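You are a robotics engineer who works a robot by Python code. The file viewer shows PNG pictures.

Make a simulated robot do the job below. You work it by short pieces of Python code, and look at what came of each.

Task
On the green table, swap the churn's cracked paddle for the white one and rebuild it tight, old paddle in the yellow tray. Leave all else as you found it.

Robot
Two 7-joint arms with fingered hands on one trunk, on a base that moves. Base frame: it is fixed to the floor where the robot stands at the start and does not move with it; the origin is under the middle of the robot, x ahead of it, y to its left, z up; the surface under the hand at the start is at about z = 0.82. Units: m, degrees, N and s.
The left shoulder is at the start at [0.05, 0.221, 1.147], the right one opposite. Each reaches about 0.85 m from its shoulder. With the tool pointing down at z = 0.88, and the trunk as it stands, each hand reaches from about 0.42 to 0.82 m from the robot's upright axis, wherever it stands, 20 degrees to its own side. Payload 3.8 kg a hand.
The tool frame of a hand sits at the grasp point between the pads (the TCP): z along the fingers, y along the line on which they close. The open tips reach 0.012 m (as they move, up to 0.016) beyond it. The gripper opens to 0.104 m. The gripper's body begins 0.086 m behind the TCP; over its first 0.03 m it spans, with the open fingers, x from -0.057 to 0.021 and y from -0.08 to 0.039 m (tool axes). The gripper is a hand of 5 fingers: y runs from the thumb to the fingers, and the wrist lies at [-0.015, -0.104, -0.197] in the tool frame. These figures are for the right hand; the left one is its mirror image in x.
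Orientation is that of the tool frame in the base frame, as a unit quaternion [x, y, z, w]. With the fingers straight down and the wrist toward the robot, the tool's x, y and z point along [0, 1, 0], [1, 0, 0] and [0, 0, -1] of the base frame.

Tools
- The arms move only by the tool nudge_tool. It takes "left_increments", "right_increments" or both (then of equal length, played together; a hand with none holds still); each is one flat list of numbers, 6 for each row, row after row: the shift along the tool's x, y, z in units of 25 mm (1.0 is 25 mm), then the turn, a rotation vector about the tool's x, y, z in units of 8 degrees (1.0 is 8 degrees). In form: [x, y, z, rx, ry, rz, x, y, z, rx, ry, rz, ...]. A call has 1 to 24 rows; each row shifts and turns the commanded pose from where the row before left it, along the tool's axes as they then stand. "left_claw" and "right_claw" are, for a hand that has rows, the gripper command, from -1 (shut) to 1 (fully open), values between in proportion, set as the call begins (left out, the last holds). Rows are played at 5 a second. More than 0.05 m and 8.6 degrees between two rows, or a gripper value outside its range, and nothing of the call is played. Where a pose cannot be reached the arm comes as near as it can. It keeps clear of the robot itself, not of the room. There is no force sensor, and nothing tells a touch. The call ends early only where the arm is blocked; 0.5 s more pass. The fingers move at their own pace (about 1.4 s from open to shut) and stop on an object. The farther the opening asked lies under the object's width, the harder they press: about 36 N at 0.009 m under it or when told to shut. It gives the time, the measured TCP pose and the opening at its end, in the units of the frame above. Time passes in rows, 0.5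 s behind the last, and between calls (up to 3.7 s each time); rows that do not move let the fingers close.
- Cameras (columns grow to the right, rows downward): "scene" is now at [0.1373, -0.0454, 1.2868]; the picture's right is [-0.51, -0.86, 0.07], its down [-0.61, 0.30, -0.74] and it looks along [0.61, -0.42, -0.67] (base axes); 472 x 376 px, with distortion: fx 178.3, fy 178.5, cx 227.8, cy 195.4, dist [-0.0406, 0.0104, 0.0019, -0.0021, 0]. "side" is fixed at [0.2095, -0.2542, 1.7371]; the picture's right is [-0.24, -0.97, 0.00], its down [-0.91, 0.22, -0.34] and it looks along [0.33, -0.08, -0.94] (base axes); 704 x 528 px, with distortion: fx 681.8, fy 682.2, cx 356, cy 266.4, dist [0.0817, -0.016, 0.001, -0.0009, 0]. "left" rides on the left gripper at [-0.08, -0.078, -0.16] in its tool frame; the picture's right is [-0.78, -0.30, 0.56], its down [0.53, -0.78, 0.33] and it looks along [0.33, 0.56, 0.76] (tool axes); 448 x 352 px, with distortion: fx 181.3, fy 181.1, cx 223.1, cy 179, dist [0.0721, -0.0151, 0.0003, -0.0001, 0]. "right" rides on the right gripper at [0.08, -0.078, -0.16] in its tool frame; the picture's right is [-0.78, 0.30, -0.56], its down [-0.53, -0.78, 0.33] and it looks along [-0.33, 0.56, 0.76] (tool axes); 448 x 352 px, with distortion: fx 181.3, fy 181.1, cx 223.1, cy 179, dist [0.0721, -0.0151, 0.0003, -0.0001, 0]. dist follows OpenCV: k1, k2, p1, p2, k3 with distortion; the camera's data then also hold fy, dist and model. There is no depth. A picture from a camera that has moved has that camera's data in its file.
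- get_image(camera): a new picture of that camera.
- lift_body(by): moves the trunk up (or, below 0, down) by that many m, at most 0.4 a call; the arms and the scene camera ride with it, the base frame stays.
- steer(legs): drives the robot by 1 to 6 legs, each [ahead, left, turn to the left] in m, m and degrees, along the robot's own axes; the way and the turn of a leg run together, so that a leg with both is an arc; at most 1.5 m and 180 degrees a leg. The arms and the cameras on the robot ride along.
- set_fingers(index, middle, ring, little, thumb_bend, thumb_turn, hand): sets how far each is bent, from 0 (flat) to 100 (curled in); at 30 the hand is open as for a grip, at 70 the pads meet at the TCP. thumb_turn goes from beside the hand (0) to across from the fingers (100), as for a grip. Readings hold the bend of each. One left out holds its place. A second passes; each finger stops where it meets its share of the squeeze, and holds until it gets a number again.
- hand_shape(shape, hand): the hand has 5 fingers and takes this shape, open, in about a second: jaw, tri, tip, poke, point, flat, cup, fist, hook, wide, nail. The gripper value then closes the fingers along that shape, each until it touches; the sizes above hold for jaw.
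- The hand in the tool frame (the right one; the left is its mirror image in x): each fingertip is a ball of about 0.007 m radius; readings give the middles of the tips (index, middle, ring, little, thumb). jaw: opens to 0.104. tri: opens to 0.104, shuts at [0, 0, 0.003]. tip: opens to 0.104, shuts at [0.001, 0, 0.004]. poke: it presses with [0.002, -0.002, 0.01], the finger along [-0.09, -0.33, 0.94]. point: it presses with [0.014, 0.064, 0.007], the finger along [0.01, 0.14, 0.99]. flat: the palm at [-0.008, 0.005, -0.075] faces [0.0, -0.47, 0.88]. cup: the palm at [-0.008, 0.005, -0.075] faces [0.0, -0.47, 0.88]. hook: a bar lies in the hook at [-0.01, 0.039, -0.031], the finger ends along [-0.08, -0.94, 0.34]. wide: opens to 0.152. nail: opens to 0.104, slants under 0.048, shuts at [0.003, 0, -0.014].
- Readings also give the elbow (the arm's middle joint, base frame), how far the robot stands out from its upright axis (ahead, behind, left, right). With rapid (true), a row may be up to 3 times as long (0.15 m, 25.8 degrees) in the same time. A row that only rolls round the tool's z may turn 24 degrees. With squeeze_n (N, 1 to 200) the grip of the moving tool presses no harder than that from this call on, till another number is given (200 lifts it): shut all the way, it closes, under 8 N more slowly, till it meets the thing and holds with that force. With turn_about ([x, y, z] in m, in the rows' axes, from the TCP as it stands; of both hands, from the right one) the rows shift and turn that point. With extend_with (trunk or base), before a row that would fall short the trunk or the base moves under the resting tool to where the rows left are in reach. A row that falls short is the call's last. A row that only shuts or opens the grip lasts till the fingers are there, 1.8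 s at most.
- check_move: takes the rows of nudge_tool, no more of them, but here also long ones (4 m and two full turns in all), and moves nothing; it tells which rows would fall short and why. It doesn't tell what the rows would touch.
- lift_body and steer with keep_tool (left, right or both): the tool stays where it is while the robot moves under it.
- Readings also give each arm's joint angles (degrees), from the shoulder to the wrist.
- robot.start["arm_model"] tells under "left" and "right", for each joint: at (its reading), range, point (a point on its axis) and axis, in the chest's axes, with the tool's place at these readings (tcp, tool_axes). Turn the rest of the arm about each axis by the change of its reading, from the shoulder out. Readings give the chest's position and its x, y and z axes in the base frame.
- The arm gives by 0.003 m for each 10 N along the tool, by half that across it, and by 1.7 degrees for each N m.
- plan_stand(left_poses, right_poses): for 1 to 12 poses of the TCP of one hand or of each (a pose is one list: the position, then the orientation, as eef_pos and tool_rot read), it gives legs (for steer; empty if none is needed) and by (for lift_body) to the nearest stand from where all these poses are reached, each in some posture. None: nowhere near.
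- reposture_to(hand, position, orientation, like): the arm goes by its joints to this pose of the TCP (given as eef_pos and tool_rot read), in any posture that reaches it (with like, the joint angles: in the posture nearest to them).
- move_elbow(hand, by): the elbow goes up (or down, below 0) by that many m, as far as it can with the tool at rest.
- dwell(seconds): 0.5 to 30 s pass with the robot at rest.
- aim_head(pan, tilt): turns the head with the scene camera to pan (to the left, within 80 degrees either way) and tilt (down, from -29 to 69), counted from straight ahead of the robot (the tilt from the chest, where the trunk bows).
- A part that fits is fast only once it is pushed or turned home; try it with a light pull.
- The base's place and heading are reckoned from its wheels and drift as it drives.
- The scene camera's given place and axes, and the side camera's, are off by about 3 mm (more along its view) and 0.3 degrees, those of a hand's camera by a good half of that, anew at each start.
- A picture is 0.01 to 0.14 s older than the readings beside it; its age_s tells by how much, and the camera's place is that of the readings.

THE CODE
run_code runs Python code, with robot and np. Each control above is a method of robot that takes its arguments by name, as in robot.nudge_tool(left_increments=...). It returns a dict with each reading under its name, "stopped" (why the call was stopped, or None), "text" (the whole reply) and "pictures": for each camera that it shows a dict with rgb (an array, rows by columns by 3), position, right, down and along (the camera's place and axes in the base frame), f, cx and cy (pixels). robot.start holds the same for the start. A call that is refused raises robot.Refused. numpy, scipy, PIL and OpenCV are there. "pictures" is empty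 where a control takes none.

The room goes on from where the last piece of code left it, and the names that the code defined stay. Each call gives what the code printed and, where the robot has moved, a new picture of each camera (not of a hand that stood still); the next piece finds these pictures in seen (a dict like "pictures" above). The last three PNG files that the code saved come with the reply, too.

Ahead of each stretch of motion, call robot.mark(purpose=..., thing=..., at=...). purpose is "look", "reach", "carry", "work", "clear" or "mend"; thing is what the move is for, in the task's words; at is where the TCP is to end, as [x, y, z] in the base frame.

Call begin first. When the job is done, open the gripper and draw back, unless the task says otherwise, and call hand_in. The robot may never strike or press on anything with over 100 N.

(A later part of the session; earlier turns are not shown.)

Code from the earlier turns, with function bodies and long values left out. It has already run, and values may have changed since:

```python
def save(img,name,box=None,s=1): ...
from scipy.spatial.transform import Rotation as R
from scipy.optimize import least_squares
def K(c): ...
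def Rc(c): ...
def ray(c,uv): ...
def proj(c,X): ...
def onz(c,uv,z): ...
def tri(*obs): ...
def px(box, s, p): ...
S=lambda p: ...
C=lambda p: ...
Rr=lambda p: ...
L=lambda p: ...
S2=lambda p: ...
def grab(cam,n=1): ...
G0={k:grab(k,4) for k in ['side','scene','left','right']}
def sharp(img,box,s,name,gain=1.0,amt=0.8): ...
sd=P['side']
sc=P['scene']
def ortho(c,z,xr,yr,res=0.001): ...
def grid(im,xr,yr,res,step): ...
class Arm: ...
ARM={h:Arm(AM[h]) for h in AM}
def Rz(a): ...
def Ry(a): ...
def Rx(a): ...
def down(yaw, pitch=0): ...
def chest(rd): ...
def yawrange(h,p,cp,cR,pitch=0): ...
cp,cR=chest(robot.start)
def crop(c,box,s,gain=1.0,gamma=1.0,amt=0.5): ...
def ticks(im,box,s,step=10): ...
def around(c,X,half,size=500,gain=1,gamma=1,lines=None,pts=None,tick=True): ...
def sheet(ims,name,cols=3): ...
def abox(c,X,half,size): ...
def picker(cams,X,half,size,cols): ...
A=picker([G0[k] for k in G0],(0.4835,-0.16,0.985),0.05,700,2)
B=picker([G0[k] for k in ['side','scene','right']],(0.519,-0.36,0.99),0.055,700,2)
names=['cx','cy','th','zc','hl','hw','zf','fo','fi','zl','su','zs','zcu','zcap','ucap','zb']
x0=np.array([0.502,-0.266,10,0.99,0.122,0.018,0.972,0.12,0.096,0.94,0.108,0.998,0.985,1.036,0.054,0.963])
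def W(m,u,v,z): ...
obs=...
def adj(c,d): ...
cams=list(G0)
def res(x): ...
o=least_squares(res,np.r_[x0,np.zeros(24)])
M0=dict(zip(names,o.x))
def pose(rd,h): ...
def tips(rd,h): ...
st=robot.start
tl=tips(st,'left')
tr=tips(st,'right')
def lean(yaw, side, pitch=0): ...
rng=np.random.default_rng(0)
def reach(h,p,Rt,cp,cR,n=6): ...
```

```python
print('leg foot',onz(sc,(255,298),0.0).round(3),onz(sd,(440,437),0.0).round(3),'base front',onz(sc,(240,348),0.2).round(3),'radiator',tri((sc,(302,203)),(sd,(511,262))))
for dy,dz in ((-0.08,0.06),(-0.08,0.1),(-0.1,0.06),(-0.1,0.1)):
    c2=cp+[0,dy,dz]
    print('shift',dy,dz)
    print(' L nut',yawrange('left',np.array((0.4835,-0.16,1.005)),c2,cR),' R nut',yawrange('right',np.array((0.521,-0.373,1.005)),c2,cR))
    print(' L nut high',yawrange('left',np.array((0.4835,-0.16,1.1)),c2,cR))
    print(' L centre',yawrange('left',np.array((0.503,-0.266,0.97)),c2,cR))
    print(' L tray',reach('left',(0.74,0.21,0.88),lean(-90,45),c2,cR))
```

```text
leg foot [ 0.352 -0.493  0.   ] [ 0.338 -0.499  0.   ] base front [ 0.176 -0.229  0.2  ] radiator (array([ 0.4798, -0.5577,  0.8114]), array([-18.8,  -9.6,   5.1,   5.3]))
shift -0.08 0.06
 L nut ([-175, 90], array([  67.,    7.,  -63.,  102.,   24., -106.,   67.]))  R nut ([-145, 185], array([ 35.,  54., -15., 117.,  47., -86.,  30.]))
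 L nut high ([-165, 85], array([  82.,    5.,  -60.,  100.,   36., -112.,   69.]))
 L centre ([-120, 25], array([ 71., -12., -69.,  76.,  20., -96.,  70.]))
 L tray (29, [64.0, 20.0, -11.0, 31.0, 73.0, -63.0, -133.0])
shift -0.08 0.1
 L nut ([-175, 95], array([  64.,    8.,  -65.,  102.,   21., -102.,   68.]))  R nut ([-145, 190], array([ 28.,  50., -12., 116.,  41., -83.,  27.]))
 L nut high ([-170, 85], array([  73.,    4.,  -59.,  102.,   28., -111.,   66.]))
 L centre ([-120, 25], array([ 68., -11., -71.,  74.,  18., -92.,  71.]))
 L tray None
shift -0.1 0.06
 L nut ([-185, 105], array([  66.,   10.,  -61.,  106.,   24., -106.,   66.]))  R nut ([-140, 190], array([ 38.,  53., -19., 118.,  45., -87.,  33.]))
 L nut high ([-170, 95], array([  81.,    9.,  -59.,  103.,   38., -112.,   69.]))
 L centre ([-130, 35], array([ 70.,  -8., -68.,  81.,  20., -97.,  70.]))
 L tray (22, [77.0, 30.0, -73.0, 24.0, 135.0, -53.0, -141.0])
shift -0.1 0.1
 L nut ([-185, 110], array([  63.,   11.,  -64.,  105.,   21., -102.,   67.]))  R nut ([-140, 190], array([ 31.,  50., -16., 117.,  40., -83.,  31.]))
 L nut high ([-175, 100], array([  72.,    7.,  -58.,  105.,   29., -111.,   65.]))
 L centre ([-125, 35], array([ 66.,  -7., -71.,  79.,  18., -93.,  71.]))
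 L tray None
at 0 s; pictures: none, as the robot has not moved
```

```python
LAST={'r':robot.start}
def rep(r,hands=('left','right')):
    LAST['r']=r
    print('t',r['time_s'],'stopped',r['stopped'])
    for h in hands:
        p,Rm=pose(r,h); yaw=np.degrees(np.arctan2(Rm[1,1],Rm[0,1]))
        print(' ',h,p.round(4),'yaw %.1f'%yaw,'z',Rm[:,2].round(3),'open',r[h+'_opening'],r[h+'_shape'],'q',r[h+'_joint angles'])
    return r
robot.mark(purpose='reach',thing="the churn's wing nuts",at=[0.4835,-0.16,1.01])
r=rep(robot.steer(legs=[[0,-0.1,0]],keep_tool='right'))
print(r['text'])
r=rep(robot.lift_body(by=0.08,keep_tool='both'))
print(r['text'])
```

```text
t 2.9 stopped None
  left [ 0.5291 -0.0939  1.1124] yaw 0.2 z [ 0.  0. -1.] open 0.1037 jaw q [84.0, 10.3, -46.0, 96.7, 37.3, -115.2, 53.1]
  right [ 0.3867 -0.4494  1.1186] yaw 0.0 z [ 0.  0. -1.] open 0.1037 jaw q [27.8, 69.6, 24.9, 128.8, 78.4, -106.9, 29.6]
time_s: 2.9
left_eef_pos: [0.5291, -0.0939, 1.1124]
left_tool_rot: [0.706, 0.708, 0.0, 0.0]
left_opening: 0.1037
left_shape: jaw
left_bend: [30.0, 30.0, 30.0, 30.0, 30.0, 97.0]
left_fingertips: [[-0.0059, 0.0584, 0.0028], [0.0115, 0.0591, 0.0043], [0.028, 0.0605, 0.0002], [0.0433, 0.0568, -0.0178], [-0.0003, -0.0585, 0.0016]]
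left_joint angles: [84.0, 10.3, -46.0, 96.7, 37.3, -115.2, 53.1]
left_elbow: [0.3382, 0.1555, 1.0978]
right_eef_pos: [0.3867, -0.4494, 1.1186]
right_tool_rot: [0.707, 0.707, 0.0, 0.0]
right_opening: 0.1037
right_shape: jaw
right_bend: [30.0, 30.0, 30.0, 30.0, 30.0, 97.0]
right_fingertips: [[0.0059, 0.0575, 0.0029], [-0.0109, 0.059, 0.0042], [-0.0274, 0.0589, -0.0003], [-0.0423, 0.0574, -0.0191], [-0.0005, -0.0585, 0.0024]]
right_joint angles: [27.8, 69.6, 24.9, 128.8, 78.4, -106.9, 29.6]
right_elbow: [0.1061, -0.5973, 1.0712]
trunk travel left (down, up): [-0.225, 0.231]
robot x, y, heading: [-0.0005, -0.0967, 0.1]
stands out: [0.606, 0.316, 0.331, 0.574]
chest position: [0.0107, -0.0965, 1.1526]
chest axes: [[0.99, 0.0015, -0.1411], [-0.0015, 1.0, -0.0002], [0.1411, 0.0004, 0.99]]
head pan, tilt: [-30.8, 35.3]
t 4.8 stopped None
  left [ 0.5288 -0.0937  1.1106] yaw 0.2 z [ 0.  0. -1.] open 0.1037 jaw q [71.6, 14.1, -51.3, 97.6, 33.5, -105.5, 54.3]
  right [ 0.3875 -0.4504  1.1176] yaw 0.0 z [-0.003  0.    -1.   ] open 0.1037 jaw q [10.2, 57.4, 26.0, 132.3, 63.5, -102.2, 23.6]
time_s: 4.8
left_eef_pos: [0.5288, -0.0937, 1.1106]
left_tool_rot: [0.706, 0.708, 0.0, 0.0]
left_opening: 0.1037
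left_shape: jaw
left_bend: [30.0, 30.0, 30.0, 30.0, 30.0, 97.0]
left_fingertips: [[-0.0059, 0.0584, 0.0028], [0.0115, 0.0591, 0.0043], [0.028, 0.0605, 0.0002], [0.0433, 0.0568, -0.0178], [-0.0003, -0.0585, 0.0016]]
left_joint angles: [71.6, 14.1, -51.3, 97.6, 33.5, -105.5, 54.3]
left_elbow: [0.302, 0.1734, 1.138]
right_eef_pos: [0.3875, -0.4504, 1.1176]
right_tool_rot: [0.707, 0.707, -0.001, -0.001]
right_opening: 0.1037
right_shape: jaw
right_bend: [30.0, 30.0, 30.0, 30.0, 30.0, 97.0]
right_fingertips: [[0.0059, 0.0575, 0.0029], [-0.0109, 0.059, 0.0042], [-0.0274, 0.0589, -0.0003], [-0.0423, 0.0574, -0.0191], [-0.0005, -0.0585, 0.0024]]
right_joint angles: [10.2, 57.4, 26.0, 132.3, 63.5, -102.2, 23.6]
right_elbow: [0.0695, -0.5722, 1.0863]
trunk travel left (down, up): [-0.305, 0.151]
robot x, y, heading: [-0.0005, -0.0966, 0.1]
stands out: [0.607, 0.316, 0.34, 0.551]
chest position: [-0.0102, -0.0973, 1.2313]
chest axes: [[0.9979, 0.0015, -0.0646], [-0.0015, 1.0, 0.0001], [0.0646, 0.0, 0.9979]]
head pan, tilt: [-30.8, 35.3]
at 5 s; pictures: scene, right, left, side
```

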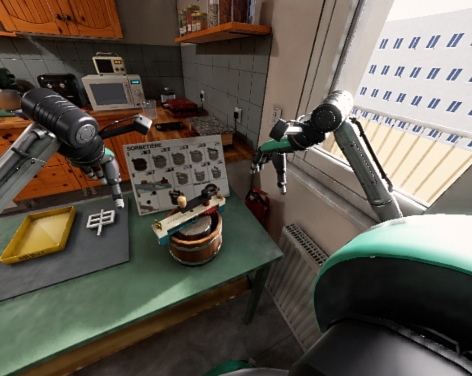

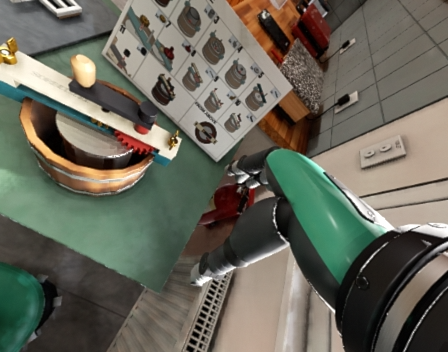

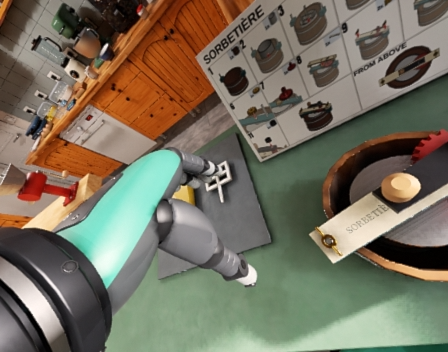

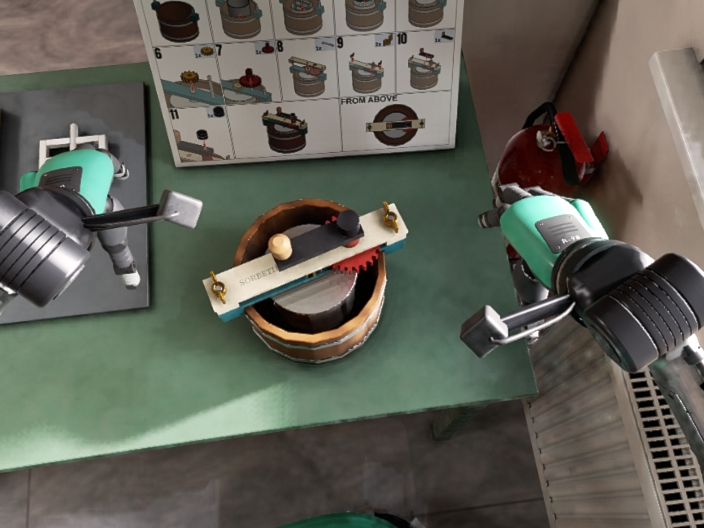

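```python
G1=dict(seen)
for h in ('left','right'):
    r=robot.hand_shape(shape='tip',hand=h)
    print(h,r[h+'_bend'],r[h+'_fingertips'],r[h+'_opening'],r[h+'_eef_pos'])
LAST['r']=r
print(r['text'])
G2={k:grab(k) for k in ['side','scene','left','right']}
tl=tips(r,'left'); tr=tips(r,'right')
sheet([around(G2['scene'],pose(r,'left')[0]+[0,0,.04],0.11,700,gamma=.7,pts=tl),around(G2['left'],pose(r,'left')[0],0.1,700,gamma=.7,pts=tl),
 around(G2['scene'],pose(r,'right')[0]+[0,0,.04],0.11,700,gamma=.7,pts=tr),around(G2['right'],pose(r,'right')[0],0.1,700,gamma=.7,pts=tr)],'a.png',2)
save(G2['left']['rgb'],'b.png',(290,110,448,290),7)
```

```text
left [31.0, 92.0, 93.0, 92.0, 33.0, 97.0] [[0.0002, 0.0578, 0.0026], [0.0086, -0.003, -0.0451], [0.0241, -0.0072, -0.0519], [0.0359, -0.0093, -0.0558], [-0.0003, -0.0585, 0.0016]] 0.0979 [0.5294, -0.0926, 1.112]
right [31.0, 92.0, 92.0, 92.0, 30.0, 97.0] [[0.0001, 0.0581, 0.0019], [-0.0091, -0.0043, -0.0453], [-0.0253, -0.0055, -0.0503], [-0.0374, -0.0088, -0.0556], [-0.0005, -0.0585, 0.0024]] 0.0981 [0.3874, -0.4504, 1.118]
time_s: 6.6
left_eef_pos: [0.5295, -0.0927, 1.1122]
left_tool_rot: [0.706, 0.708, -0.001, 0.0]
left_opening: 0.0979
left_shape: tip
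left_bend: [31.0, 93.0, 95.0, 96.0, 30.0, 97.0]
left_fingertips: [[0.0002, 0.0578, 0.0026], [0.0088, -0.0036, -0.0472], [0.0229, -0.0069, -0.0547], [0.0357, -0.0078, -0.0618], [-0.0002, -0.0601, 0.0013]]
left_joint angles: [71.6, 14.2, -51.2, 97.7, 33.5, -105.6, 54.3]
left_elbow: [0.3027, 0.1732, 1.1361]
right_eef_pos: [0.3874, -0.4504, 1.118]
right_tool_rot: [0.707, 0.707, 0.0, 0.0]
right_opening: 0.0981
right_shape: tip
right_bend: [31.0, 92.0, 92.0, 92.0, 30.0, 97.0]
right_fingertips: [[0.0001, 0.0581, 0.0019], [-0.0091, -0.0043, -0.0453], [-0.0253, -0.0055, -0.0503], [-0.0374, -0.0088, -0.0556], [-0.0005, -0.0585, 0.0024]]
right_joint angles: [10.2, 57.4, 26.0, 132.3, 63.6, -102.2, 23.7]
right_elbow: [0.0695, -0.5722, 1.0863]
trunk travel left (down, up): [-0.305, 0.151]
robot x, y, heading: [-0.0005, -0.0966, 0.1]
stands out: [0.597, 0.316, 0.341, 0.551]
chest position: [-0.0114, -0.0969, 1.2314]
chest axes: [[0.9979, 0.0015, -0.0642], [-0.0015, 1.0, 0.0001], [0.0642, 0.0, 0.9979]]
head pan, tilt: [-30.8, 35.3]
at 7 s; pictures: scene, right, left, side, a.png, b.png
```

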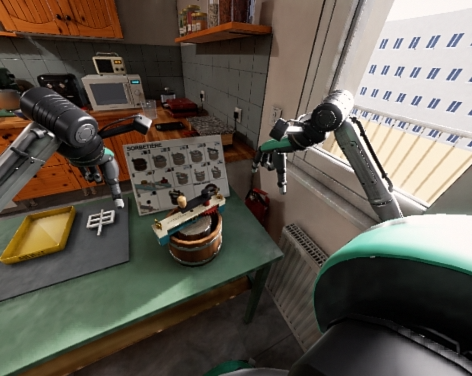

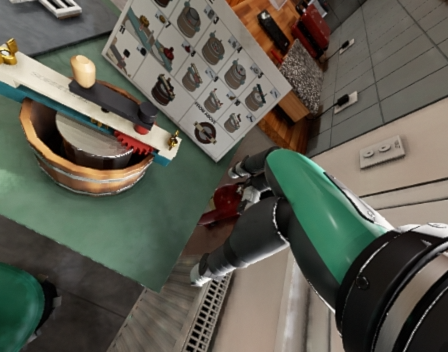

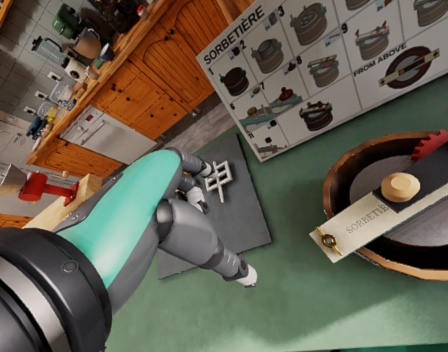

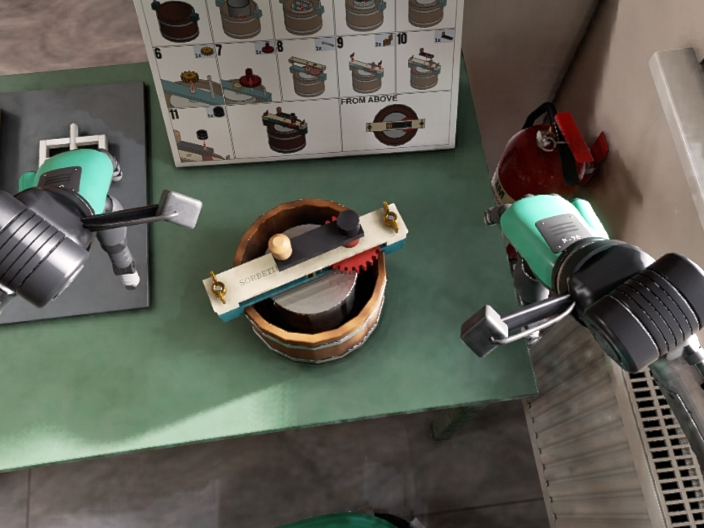

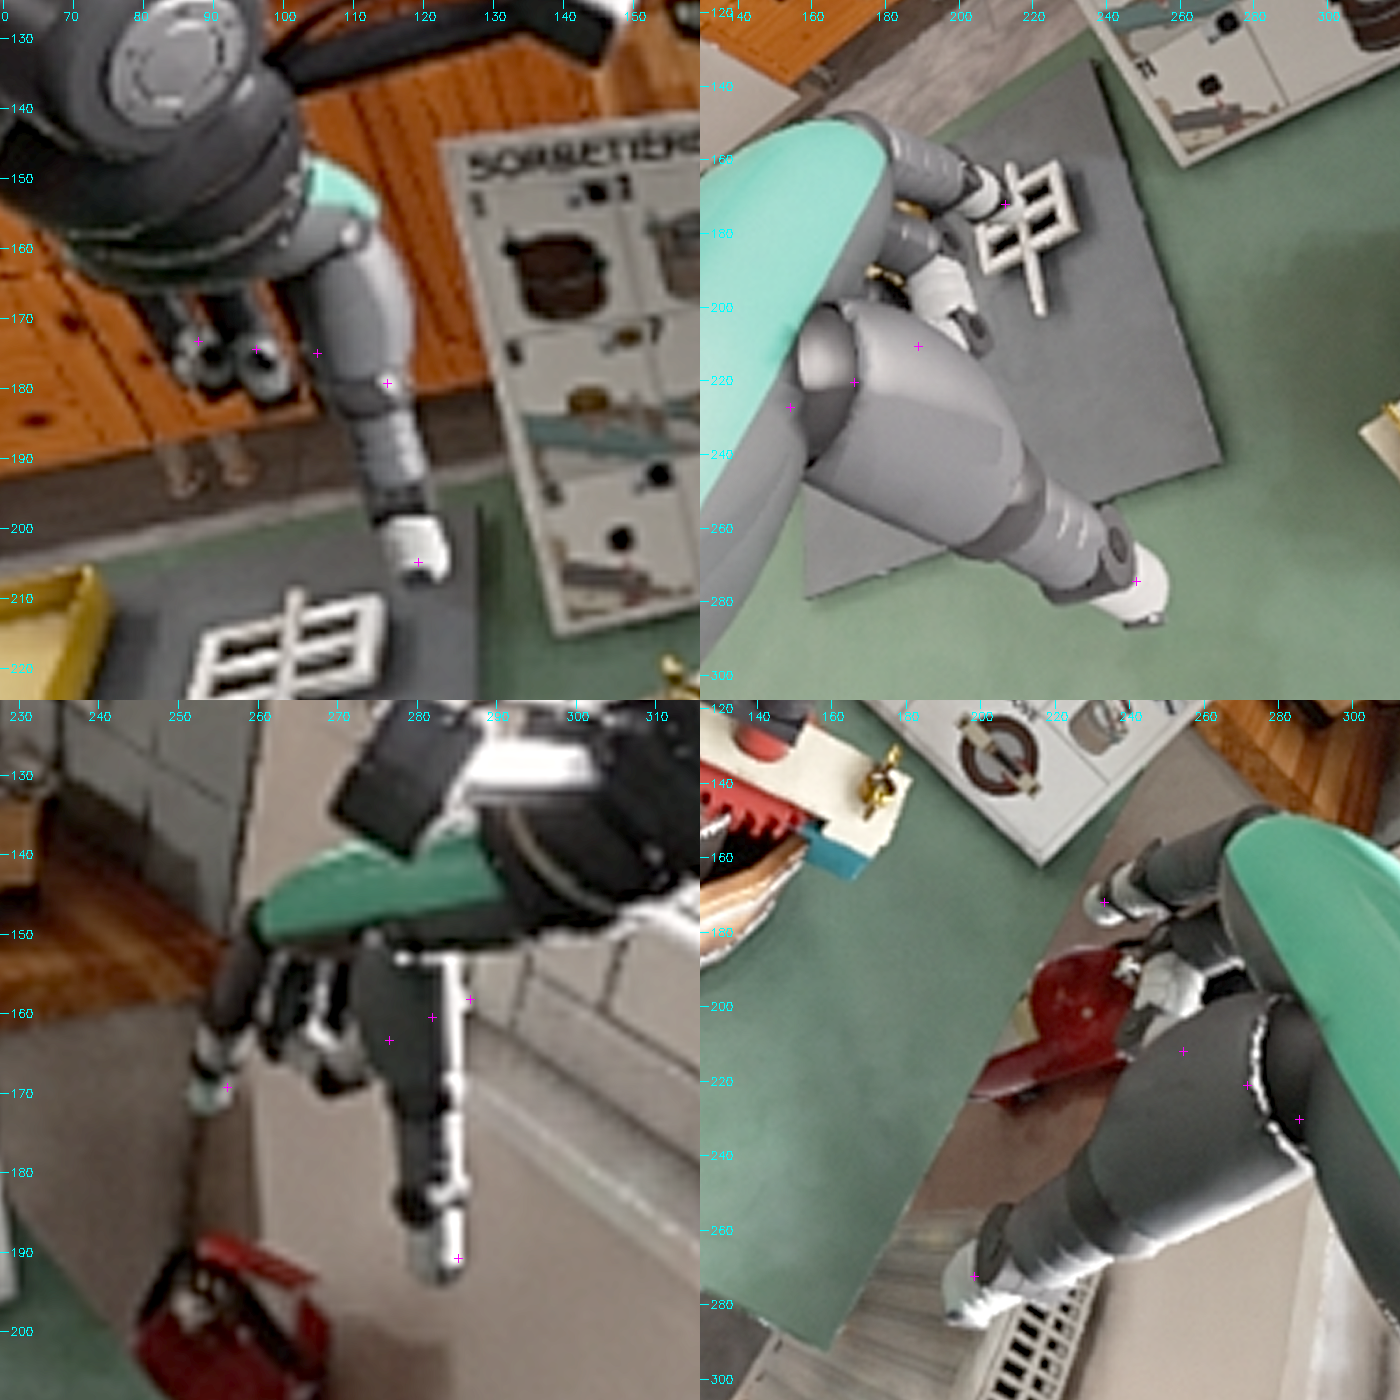

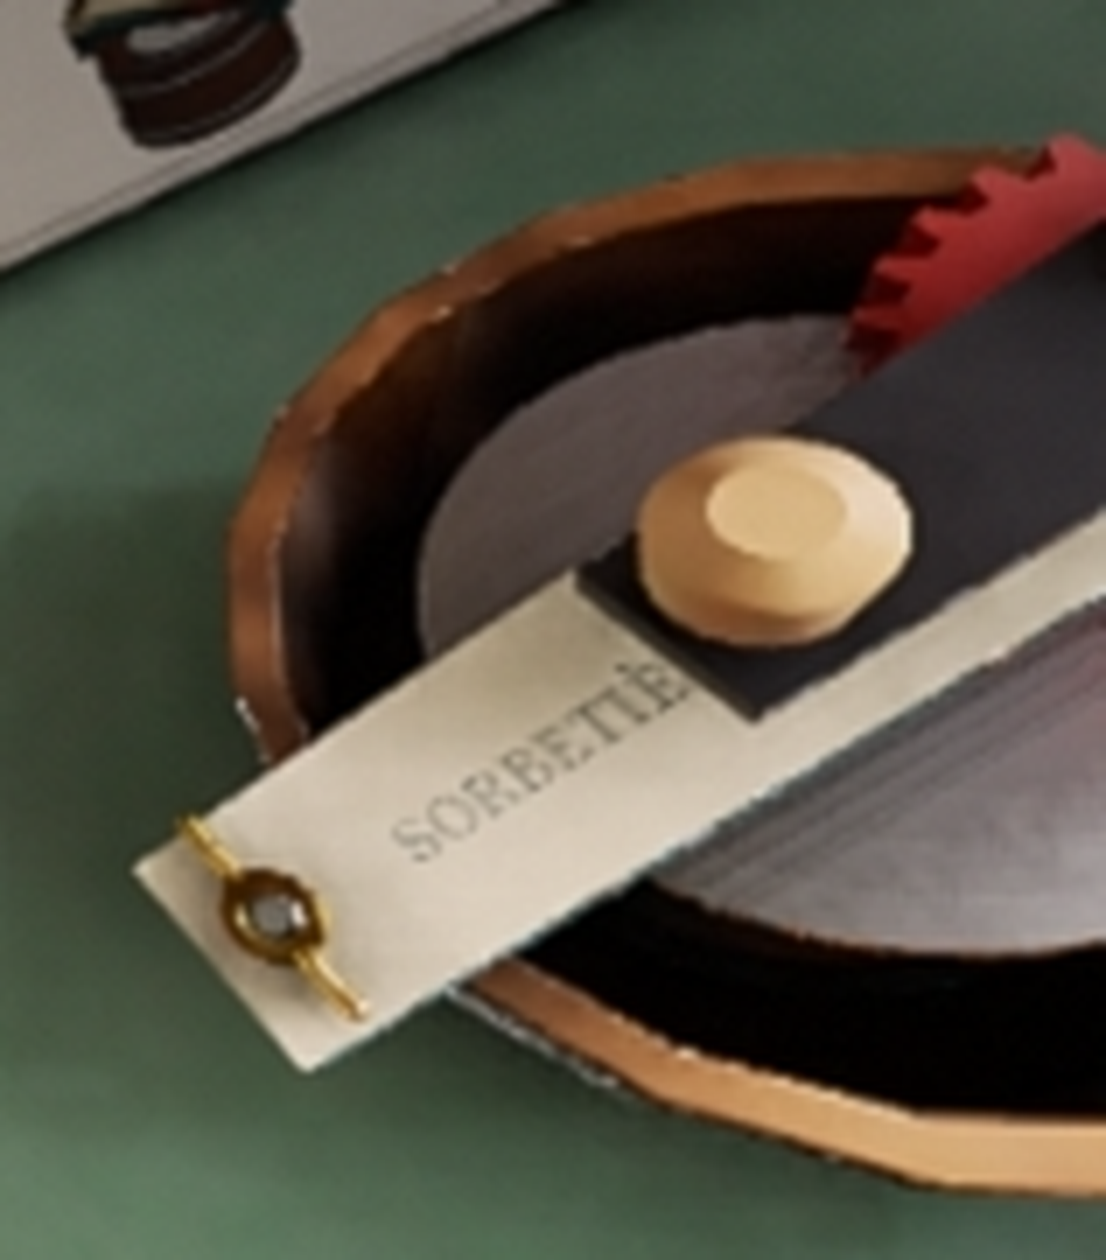

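```python
from scipy.spatial.transform import Slerp
CMD={h:pose(LAST['r'],h) for h in ('left','right')}
CMD['left']=(np.array([0.5291,-0.0933,1.1115]),down(0.15)); CMD['right']=(np.array([0.3873,-0.4502,1.118]),down(0.0))
def rows_from(start,poses):
    p,Rm=start; out=[]
    for q,Rq in poses:
        out+=list(Rm.T@(np.array(q)-p)/0.025)+list(np.degrees(R.from_matrix(Rm.T@Rq).as_rotvec())/8)
        p,Rm=np.array(q),Rq
    return [float(x) for x in out]
def seg(a,b,n,ease=False):
    rv=R.from_matrix(b[1]@a[1].T).as_rotvec(); out=[]
    for i in range(1,n+1):
        t=i/n
        if ease: t=0.5*t+0.5*(3*t*t-2*t**3)
        out.append((a[0]+(np.array(b[0])-a[0])*t,R.from_rotvec(rv*t).as_matrix()@a[1]))
    return out
def bez(pts,Ra,Rb,n,rot=(0,1),ease=True):
    # Bezier through control points, rotation spread over the share rot of the way
    pts=[np.array(p,float) for p in pts]; rv=R.from_matrix(Rb@Ra.T).as_rotvec(); out=[]
    for i in range(1,n+1):
        s=i/n; t=0.5*s+0.5*(3*s*s-2*s**3) if ease else s
        Q=pts
        while len(Q)>1: Q=[a+(b-a)*t for a,b in zip(Q[:-1],Q[1:])]
        u=np.clip((s-rot[0])/(rot[1]-rot[0]),0,1)
        out.append((Q[0],R.from_rotvec(rv*u).as_matrix()@Ra))
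    return out
def claw(w): return float(np.clip(w/0.104*2-1,-1,1))
def stepinfo(rows):
    a=np.array(rows).reshape(-1,6); return len(a),round(np.linalg.norm(a[:,:3],axis=1).max()*25,1),round(np.linalg.norm(a[:,3:],axis=1).max()*8,1)
def kwrows(left,right,start=None):
    start=start or CMD
    kw={}; n=max(len(left or []),len(right or []))
    for h,ps in (('left',left),('right',right)):
        if ps: kw[h+'_increments']=rows_from(start[h],list(ps)+[ps[-1]]*(n-len(ps)))
    return kw
def check(left=None,right=None):
    kw=kwrows(left,right); print({k:stepinfo(v) for k,v in kw.items()})
    r=robot.check_move(**kw); print(r['text'][:900]); return r
LOG=[]
def play(left=None,right=None,lc=None,rc=None,quiet=False,**k):
    kw=kwrows(left,right)
    if lc is not None: kw['left_claw']=lc
    if rc is not None: kw['right_claw']=rc
    r=robot.nudge_tool(**kw,**k); LAST['r']=r
    if r['stopped'] or not quiet: print('t',r['time_s'],'stopped',r['stopped'])
    extra=[l for l in r['text'].split('\n') if l.split(':')[0] not in r]
    if extra: print('  !',extra)
    for h,ps in (('left',left),('right',right)):
        if ps:
            CMD[h]=(np.array(ps[-1][0],float),ps[-1][1]); p,Rm=pose(r,h)
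            e=(p-CMD[h][0])*1000; er=np.degrees(R.from_matrix(Rm@CMD[h][1].T).as_rotvec())
            LOG.append((r['time_s'],h,CMD[h],e,er))
            if not quiet: print(' ',h,'cmd',CMD[h][0].round(4),'err mm',e.round(1),'deg',er.round(1),'open',r[h+'_opening'],'q',np.round(r[h+'_joint angles']).astype(int).tolist(),'tips',r[h+'_fingertips'][0],r[h+'_fingertips'][4])
    if r['stopped']: raise RuntimeError('stopped: '+str(r['stopped']))
    return r
def hold(h,n=1): return [CMD[h]]*n
NL=W(M0,-M0['su'],0,1.004); NR=W(M0,M0['su'],0,1.004); print(NL,NR)
UP=np.array([0,0,1.])
pl=bez([CMD['left'][0],NL+UP*0.10+[0,0.02,0],NL+UP*0.03],CMD['left'][1],down(-120),15)
pr=bez([CMD['right'][0],NR+UP*0.10+[0,-0.02,0],NR+UP*0.03],CMD['right'][1],down(-50),15)
check(pl,pr)
check([pl[7],pl[-1],(NL,down(-120))]+[(NL,down(-120+15*i)) for i in range(1,13)],[pr[7],pr[-1],(NR,down(-50))]+[(NR,down(-50+10*i)) for i in range(1,13)])
```

```text
[ 0.48398062 -0.15895503  1.004     ] [ 0.52166578 -0.37223031  1.004     ]
{'left_increments': (15, np.float64(9.4), np.float64(8.0)), 'right_increments': (15, np.float64(17.2), np.float64(3.3))}
every row is in reach
left fingertips at the last pose, as now bent (base frame): [[0.455, -0.209, 1.033], [0.494, -0.16, 1.082], [0.509, -0.165, 1.09], [0.52, -0.17, 1.097], [0.514, -0.107, 1.033]]
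right fingertips at the last pose, as now bent (base frame): [[0.558, -0.416, 1.033], [0.512, -0.374, 1.082], [0.497, -0.382, 1.09], [0.488, -0.389, 1.097], [0.482, -0.326, 1.033]]
{'left_increments': (15, np.float64(61.1), np.float64(64.1)), 'right_increments': (15, np.float64(122.2), np.float64(26.7))}
every row is in reach
left fingertips at the last pose, as now bent (base frame): [[0.513, -0.109, 1.003], [0.475, -0.158, 1.052], [0.46, -0.153, 1.06], [0.449, -0.148, 1.067], [0.454, -0.211, 1.003]]
right fingertips at the last pose, as now bent (base frame): [[0.541, -0.317, 1.003], [0.528, -0.378, 1.052], [0.542, -0.387, 1.06], [0.552, -0.391, 1.067], [0.501, -0.428, 1.003]]
at 9 s; pictures: scene, side
```

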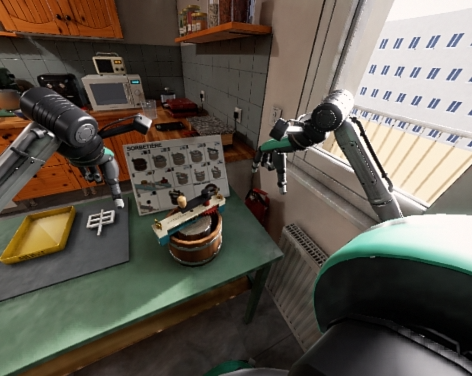

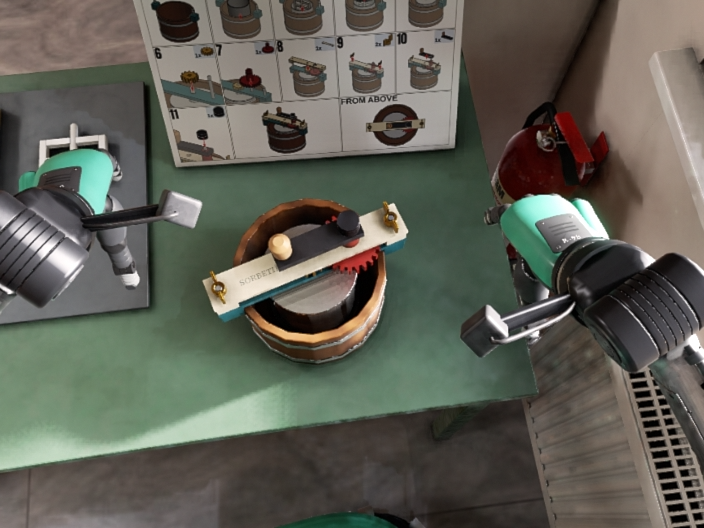

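```python
def circ(m,u,v,z,r,n=40): return np.array([W(m,u+r*np.cos(a),v+r*np.sin(a),z) for a in np.linspace(0,2*np.pi,n+1)])
def poly(m,pts,n=8):
    P_=[W(m,*p) for p in pts]; return np.concatenate([np.linspace(a,b,n) for a,b in zip(P_[:-1],P_[1:])])
def unit_lines(m,dz=0):
    hl,hw,zc=m['hl'],m['hw'],m['zc']+dz
    Ls=[poly(m,[(-hl,-hw,zc),(hl,-hw,zc),(hl,hw,zc),(-hl,hw,zc),(-hl,-hw,zc)])]
    Ls.append(poly(m,[(-m['fo'],-hw,m['zcu']+dz),(-m['fo'],-hw,m['zf']+dz),(-m['fi'],-hw,m['zf']+dz),(-m['fi'],-hw,m['zcu']+dz),(m['fi'],-hw,m['zcu']+dz),(m['fi'],-hw,m['zf']+dz),(m['fo'],-hw,m['zf']+dz),(m['fo'],-hw,m['zcu']+dz)]))
    Ls.append(circ(m,m['ucap'],0,m['zcap']+dz,0.011))
    for s in(-1,1): Ls.append(circ(m,s*m['su'],0,m['zs']+dz,0.0035))
    return Ls
Ls=unit_lines(M0)
sheet([around(G2['left'],NL,0.06,700,lines=Ls),around(G2['right'],NR+[0,0.03,0],0.07,700,lines=Ls),around(G2['right'],NL+[0,-0.03,0],0.07,700,lines=Ls),around(G2['scene'],(NL+NR)/2,0.14,700,lines=Ls)],'a.png',2)
```

```text
at 9 s; pictures: a.png
```

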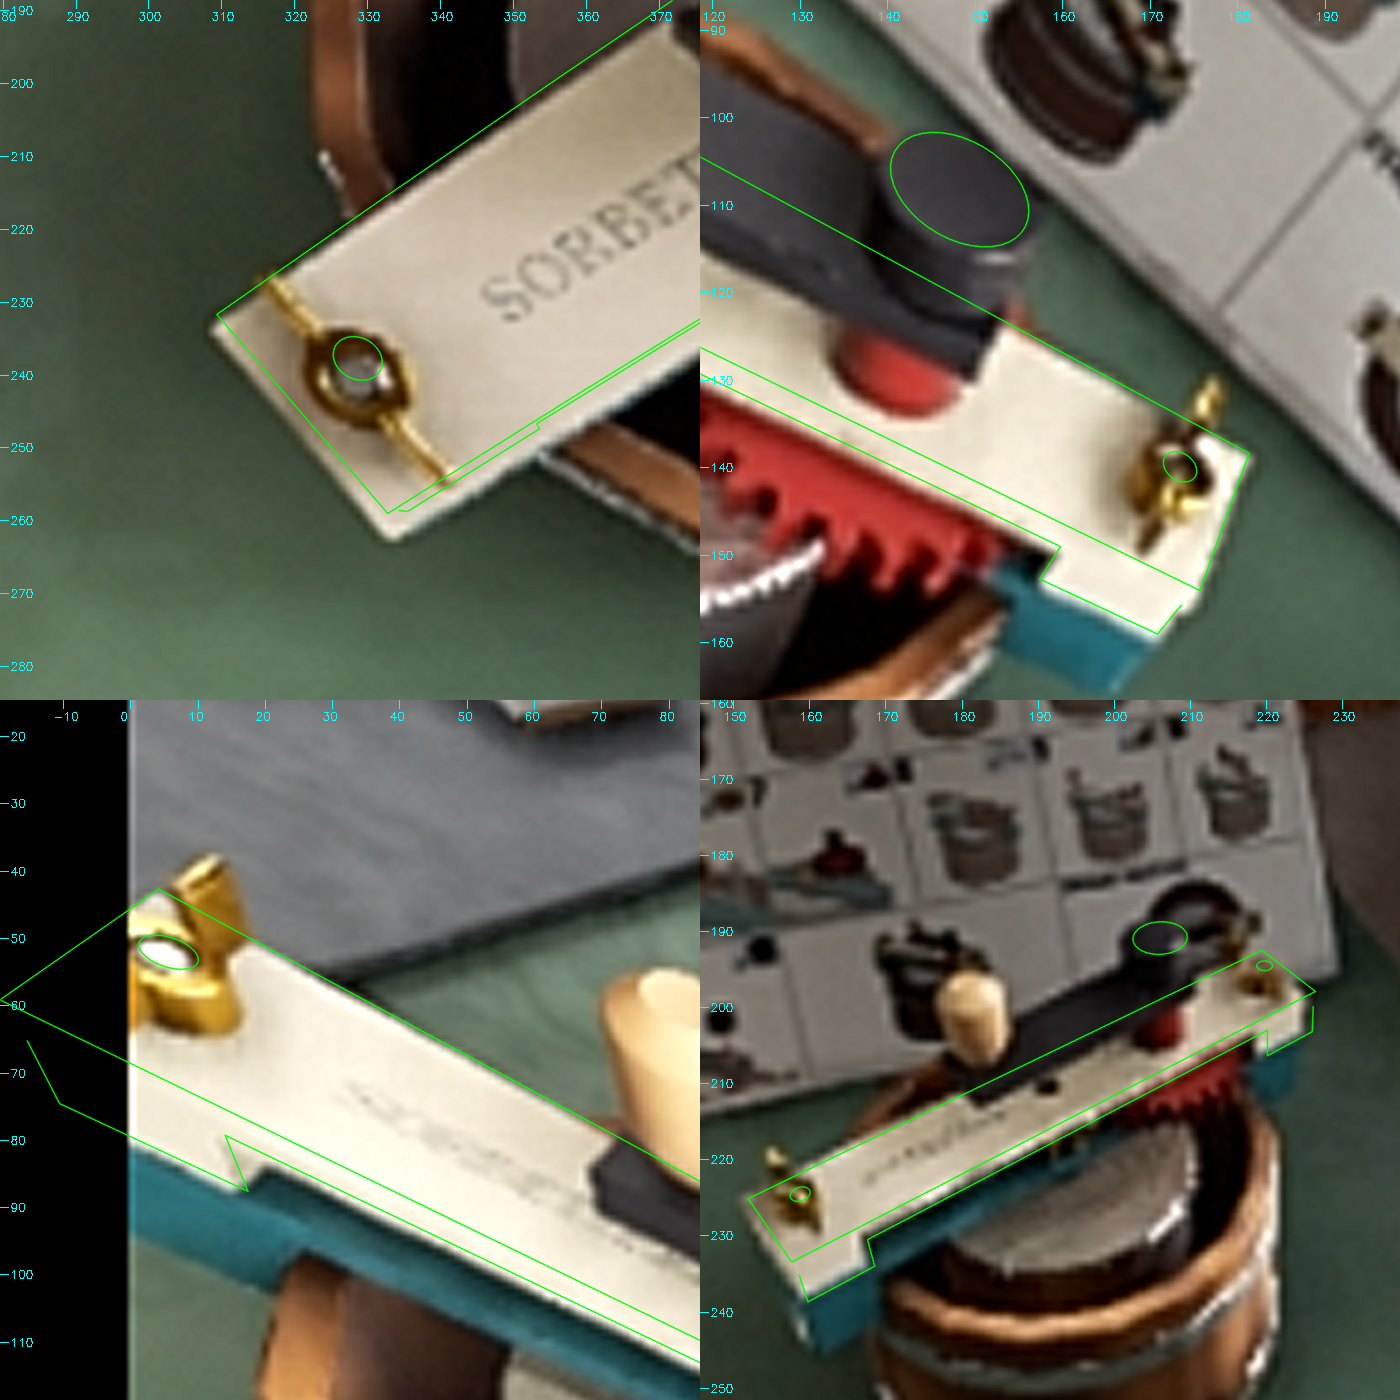

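```python
robot.mark(purpose='reach',thing="the churn's two wing nuts",at=NL.round(4).tolist())
r=play(pl,pr,lc=claw(0.038),rc=claw(0.038))
G3=dict(r['pictures']); print(G3.keys())
for k in ('left','right','side','scene'):
    if k not in G3: G3[k]=grab(k)
R3=r
sheet([around(G3['left'],NL,0.05,700,lines=Ls,pts=tips(r,'left')[[0,4]]),around(G3['right'],NR,0.05,700,lines=Ls,pts=tips(r,'right')[[0,4]])],'a.png',2)
```

```text
t 12.5 stopped None
  left cmd [ 0.484 -0.159  1.034] err mm [1.7 1.1 1.2] deg [ 0.   0.  -0.1] open 0.0384 q [74, 6, -54, 63, 91, -96, -68] tips [0.0002, 0.0264, 0.004] [0.0002, -0.0266, 0.0026]
  right cmd [ 0.5217 -0.3722  1.034 ] err mm [-0.9  1.1  0.4] deg [ 0.1 -0.1  0.2] open 0.0386 q [51, 41, -37, 108, 23, -115, 77] tips [-0.0003, 0.0261, 0.0031] [-0.0002, -0.0268, 0.0023]
dict_keys([])
at 13 s; pictures: scene, right, left, side, a.png
```

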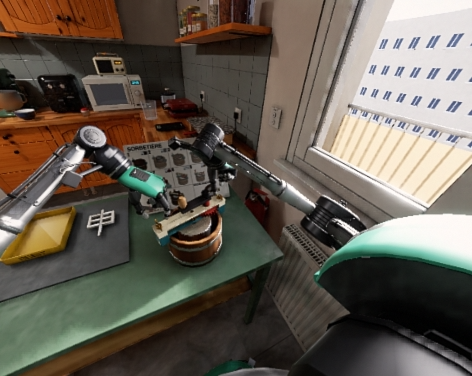

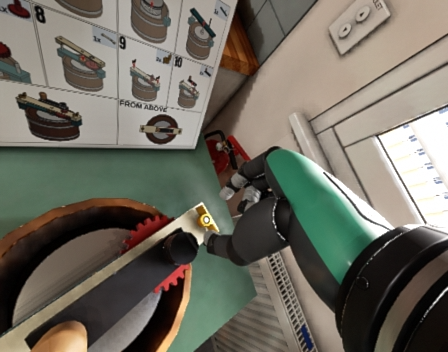

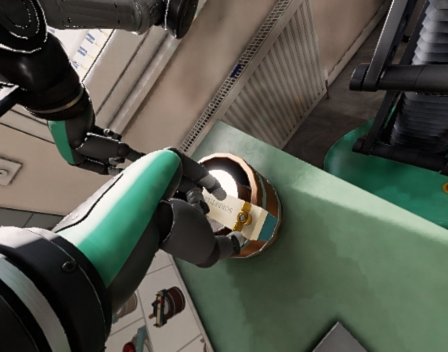

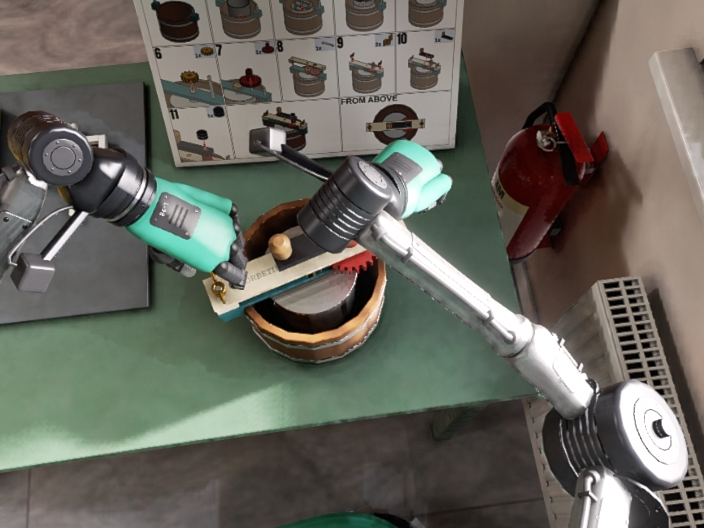

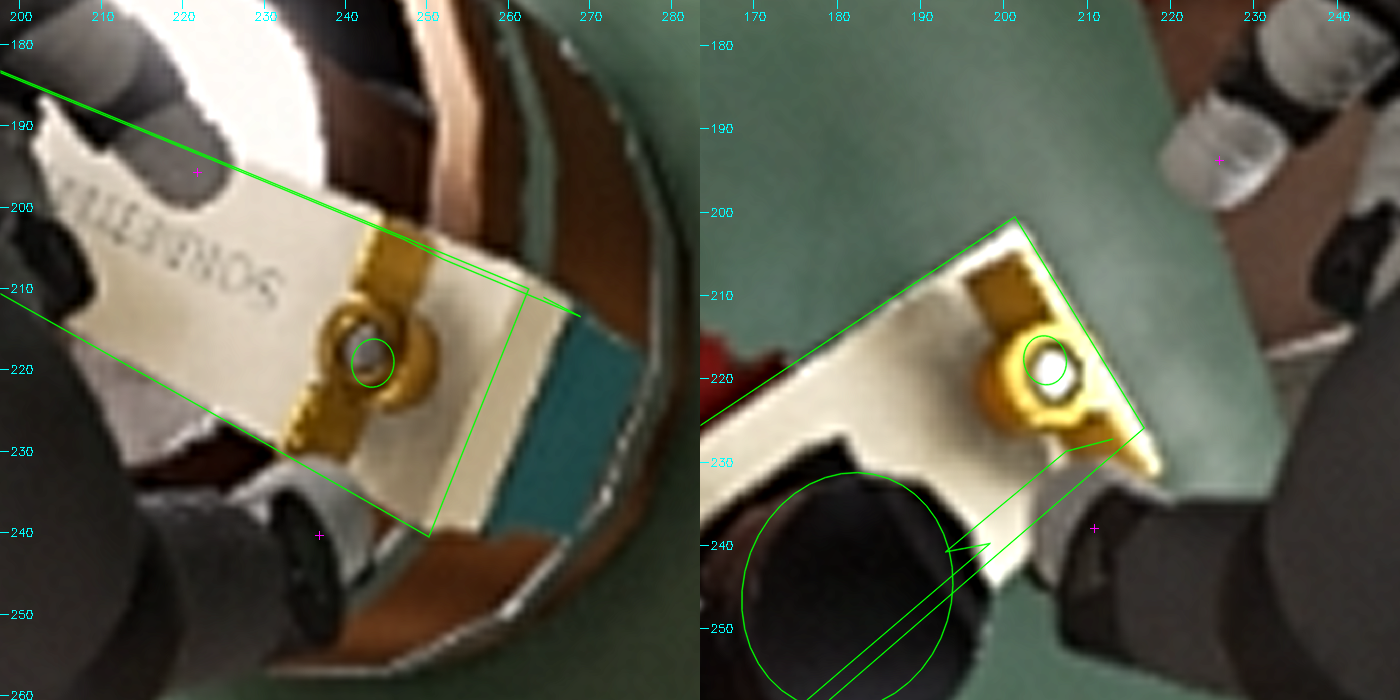

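```python
Cc=picker([G3['left'],None],NL,0.05,700,2); Dd=picker([None,G3['right']],NR,0.05,700,2)
E1=picker([G2['left']],NL,0.06,700,2); E2=picker([None,G2['right']],NR+[0,0.03,0],0.07,700,2); E3=picker([None,None,G2['right']],NL+[0,-0.03,0],0.07,700,2)
obs2=[(Cc(365,349),lambda m:(-m['su'],0,m['zs'])),(Cc(579,313),lambda m:(-m['fo'],-m['hw'],m['zf'])),(Cc(482,534),lambda m:(-m['fo'],m['hw'],m['zf'])),(Cc(648,360),lambda m:(-m['fo'],-m['hw'],m['zl'])),(Cc(568,538),lambda m:(-m['fo'],m['hw'],m['zl'])),
 (Dd(1053,372),lambda m:(m['su'],0,m['zs'])),(Dd(1018,219),lambda m:(m['hl'],m['hw'],m['zc'])),(Dd(857,604),lambda m:(m['ucap'],0,m['zcap'])),
 (E1(357,373),lambda m:(-m['su'],0,m['zs'])),(E1(207,328),lambda m:(-m['hl'],m['hw'],m['zc'])),(E1(390,542),lambda m:(-m['hl'],-m['hw'],m['zc'])),
 (E2(1253,456),lambda m:(m['hl'],m['hw'],m['zc'])),(E2(1160,637),lambda m:(m['fo'],-m['hw'],m['zf'])),(E2(1036,582),lambda m:(m['fi'],-m['hw'],m['zf'])),(E2(960,192),lambda m:(m['ucap'],0,m['zcap'])),
 (E3(163,953),lambda m:(-m['su'],0,m['zs'])),(E3(243,1192),lambda m:(-m['fi'],-m['hw'],m['zf'])),(E3(222,1137),lambda m:(-m['fi'],-m['hw'],m['zcu']))]
obs1=[o_ for i,o_ in enumerate(obs) if i!=19]
VIEW={}
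def reg(G,old=False):
    for k,c in G.items(): VIEW[id(c)]=(k,old or k=='side',c)
reg(G0,True); reg(G2); reg(G3)
CAMS=['side','scene','left','right']
def shift(c,f):
    c=dict(c); Q=Rz(np.degrees(f[2])); o=np.array([0,-0.1,0]); c['position']=Q@(np.array(c['position'])-o)+o+[f[0],f[1],0]
    for k in('right','down','along'): c[k]=Q@np.array(c[k])
    return c
def BA(obsl,names,x0):
    vs=sorted({id(c) for (c,uv),f in obsl if VIEW[id(c)][0]!='side'}); n=len(names)
    def cams_(x):
        D=x[n:n+24].reshape(4,6); f=x[n+24:n+27]; N=dict(zip(vs,x[n+27:].reshape(-1,6))); cc={}
        for i in {id(c) for (c,uv),_ in obsl}:
            k,old,c=VIEW[i]; c=adj(c,D[CAMS.index(k)]+N.get(i,0)); cc[i]=shift(c,f) if old else c
        return cc,D,f,N
    def res(x):
        m=dict(zip(names,x)); cc,D,f,N=cams_(x)
        r=[(proj(cc[id(c)],W(m,*fn(m)))[0]-uv)/0.45 for (c,uv),fn in obsl]
        pr=[D[i]/np.r_[[0.002]*2,0.003,[np.radians(.2)]*3]/(1 if k in('side','scene') else .55) for i,k in enumerate(CAMS)]
        pr+=[f/[0.003,0.003,np.radians(.2)]]+[N[i]/np.r_[[0.0007]*3,[np.radians(.08)]*3] for i in vs]
        return np.concatenate(r+pr)
    o=least_squares(res,np.r_[x0,np.zeros(27+6*len(vs))],x_scale='jac')
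    cc,D,f,N=cams_(o.x); sd_=np.sqrt(np.diag(np.linalg.inv(o.jac.T@o.jac)))
    print({k:(round(float(v),4),round(float(s),4)) for k,v,s in zip(names,o.x,sd_)})
    print('rms px',np.sqrt(np.mean((o.fun[:2*len(obsl)]*.45)**2)).round(2),'worst',[(i,v.round(1).tolist()) for i,v in enumerate((o.fun[:2*len(obsl)]*.45).reshape(-1,2)) if np.abs(v).max()>0.9])
    print(D.round(4),f.round(4))
    return dict(zip(names,o.x)),D,f,cc
M1,DCAM,FSH,cc=BA(obs1+obs2,names,[M0[k] for k in names])
def cal(c,k):
    c=adj(c,DCAM[CAMS.index(k)]); return shift(c,FSH) if k=='side' else c
print(W(M1,-M1['su'],0,M1['zc']),W(M1,M1['su'],0,M1['zc']))
for h in('left','right'): print(h,'view noise',(cc[id(G3[h])]['position']-cal(G3[h],h)['position']).round(4))
```

```text
Traceback (most recent call last):
  File "code17", line 38, in <module>
    M1,DCAM,FSH,cc=BA(obs1+obs2,names,[M0[k] for k in names])
                   ~~^^^^^^^^^^^^^^^^^^^^^^^^^^^^^^^^^^^^^^^^
  File "code17", line 33, in BA
    cc,D,f,N=cams_(o.x); sd_=np.sqrt(np.diag(np.linalg.inv(o.jac.T@o.jac)))
                                             ~~~~~~~~~~~~~^^^^^^^^^^^^^^^
numpy.linalg.LinAlgError: Singular matrix
at 13 s; pictures: none, as the robot has not moved
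```

```python
names=[n for n in names if n!='zb']
M1,DCAM,FSH,cc=BA(obs1+obs2,names,[M0[k] for k in names])
def cal(c,k):
    c=adj(c,DCAM[CAMS.index(k)]); return shift(c,FSH) if k=='side' else c
print(W(M1,-M1['su'],0,M1['zc']),W(M1,M1['su'],0,M1['zc']))
for h in('left','right'): print(h,'view noise',(cc[id(G3[h])]['position']-cal(G3[h],h)['position']).round(4))
```

```text
{'cx': (0.501, 0.0006), 'cy': (-0.2654, 0.0007), 'th': (10.1286, 0.1508), 'zc': (0.9913, 0.0014), 'hl': (0.1222, 0.0004), 'hw': (0.0192, 0.0001), 'zf': (0.9676, 0.0014), 'fo': (0.121, 0.0004), 'fi': (0.0947, 0.0003), 'zl': (0.9342, 0.0016), 'su': (0.108, 0.0003), 'zs': (1.0006, 0.0013), 'zcu': (0.9825, 0.0014), 'zcap': (1.0415, 0.0013), 'ucap': (0.0535, 0.0003)}
rms px 0.49 worst [(17, [-0.5, -1.2]), (18, [0.5, 1.0]), (21, [-0.1, -1.0]), (38, [-0.1, -1.8]), (39, [-0.2, 1.8]), (45, [-0.6, -1.1])]
[[ 0.0005 -0.0012  0.0001 -0.0001  0.0011  0.001 ]
 [ 0.002  -0.0004 -0.0027 -0.0019 -0.0035 -0.0003]
 [ 0.001  -0.0004  0.0001 -0.0007 -0.0004  0.0007]
 [-0.0002 -0.     -0.0003  0.      0.0003  0.0006]] [-0.0015  0.0007 -0.0002]
[ 0.48198192 -0.15912628  0.99125064] [ 0.51995576 -0.37169538  0.99125064]
left view noise [0.     0.0004 0.0003]
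right view noise [-0.0002 -0.0003 -0.    ]
at 13 s; pictures: none, as the robot has not moved
```

```python
def recenter(h,f=0.5,r=None):
    p,Rm=pose(r or LAST['r'],h); CMD[h]=(CMD[h][0]+f*(p-CMD[h][0]),CMD[h][1])
recenter('left'); recenter('right')
NL=W(M1,-M1['su'],0,1.0035); NR=W(M1,M1['su'],0,1.0035)
def to(h,p,Rm=None,n=3,ease=True): return seg(CMD[h],(np.array(p,float),CMD[h][1] if Rm is None else Rm),n,ease)
r=play(bez([CMD['left'][0],NL+UP*.02,NL],down(-120),down(-120),4),bez([CMD['right'][0],NR+UP*.02,NR],down(-50),down(-50),4))
r=play(hold('left'),hold('right'),lc=-1,rc=-1)
def look(*ks): return {k:cal(grab(k),k) for k in (ks or CAMS)}
G=look(); Ls=unit_lines(M1)
sheet([around(G['left'],NL,0.04,700,gamma=.8,pts=tips(r,'left')[[0,4]]),around(G['right'],NR,0.04,700,gamma=.8,pts=tips(r,'right')[[0,4]]),around(G['side'],NL,0.05,700,gamma=.8),around(G['scene'],(NL+NR)/2,0.15,700,gamma=.8)],'a.png',2)
print(tips(r,'left')[[0,4]].round(4),tips(r,'right')[[0,4]].round(4))
```

```text
t 13.8 stopped None
  left cmd [ 0.482  -0.1591  1.0035] err mm [-3.1 -0.9  0.4] deg [ 0.1  0.2 -0.1] open 0.0384 q [70, 6, -55, 64, 89, -94, -69] tips [0.0002, 0.0264, 0.004] [0.0002, -0.0266, 0.0026]
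  right cmd [ 0.52   -0.3717  1.0035] err mm [ 0.4 -0.6  1.9] deg [ 0.1 -0.1  0.2] open 0.0386 q [48, 41, -38, 108, 21, -112, 78] tips [-0.0003, 0.0261, 0.0031] [-0.0002, -0.0268, 0.0023]
t 15.9 stopped None
  left cmd [ 0.482  -0.1591  1.0035] err mm [-2.1  0.9  0.5] deg [ 0.2  0.2 -0. ] open 0.0087 q [70, 6, -55, 64, 89, -94, -68] tips [-0.0007, 0.0103, 0.0045] [-0.0014, -0.0106, 0.0019]
  right cmd [ 0.52   -0.3717  1.0035] err mm [ 1.1 -0.9  4.5] deg [-0.2 -0.5 -0. ] open 0.0048 q [48, 42, -38, 108, 21, -112, 78] tips [0.0017, 0.0047, 0.0034] [0.001, -0.005, -0.001]
[[ 0.4741 -0.1668  0.9995]
 [ 0.484  -0.1483  1.0021]] [[ 0.5255 -0.3751  1.0046]
 [ 0.5186 -0.3681  1.009 ]]
at 16 s; pictures: scene, right, left, side, a.png
```

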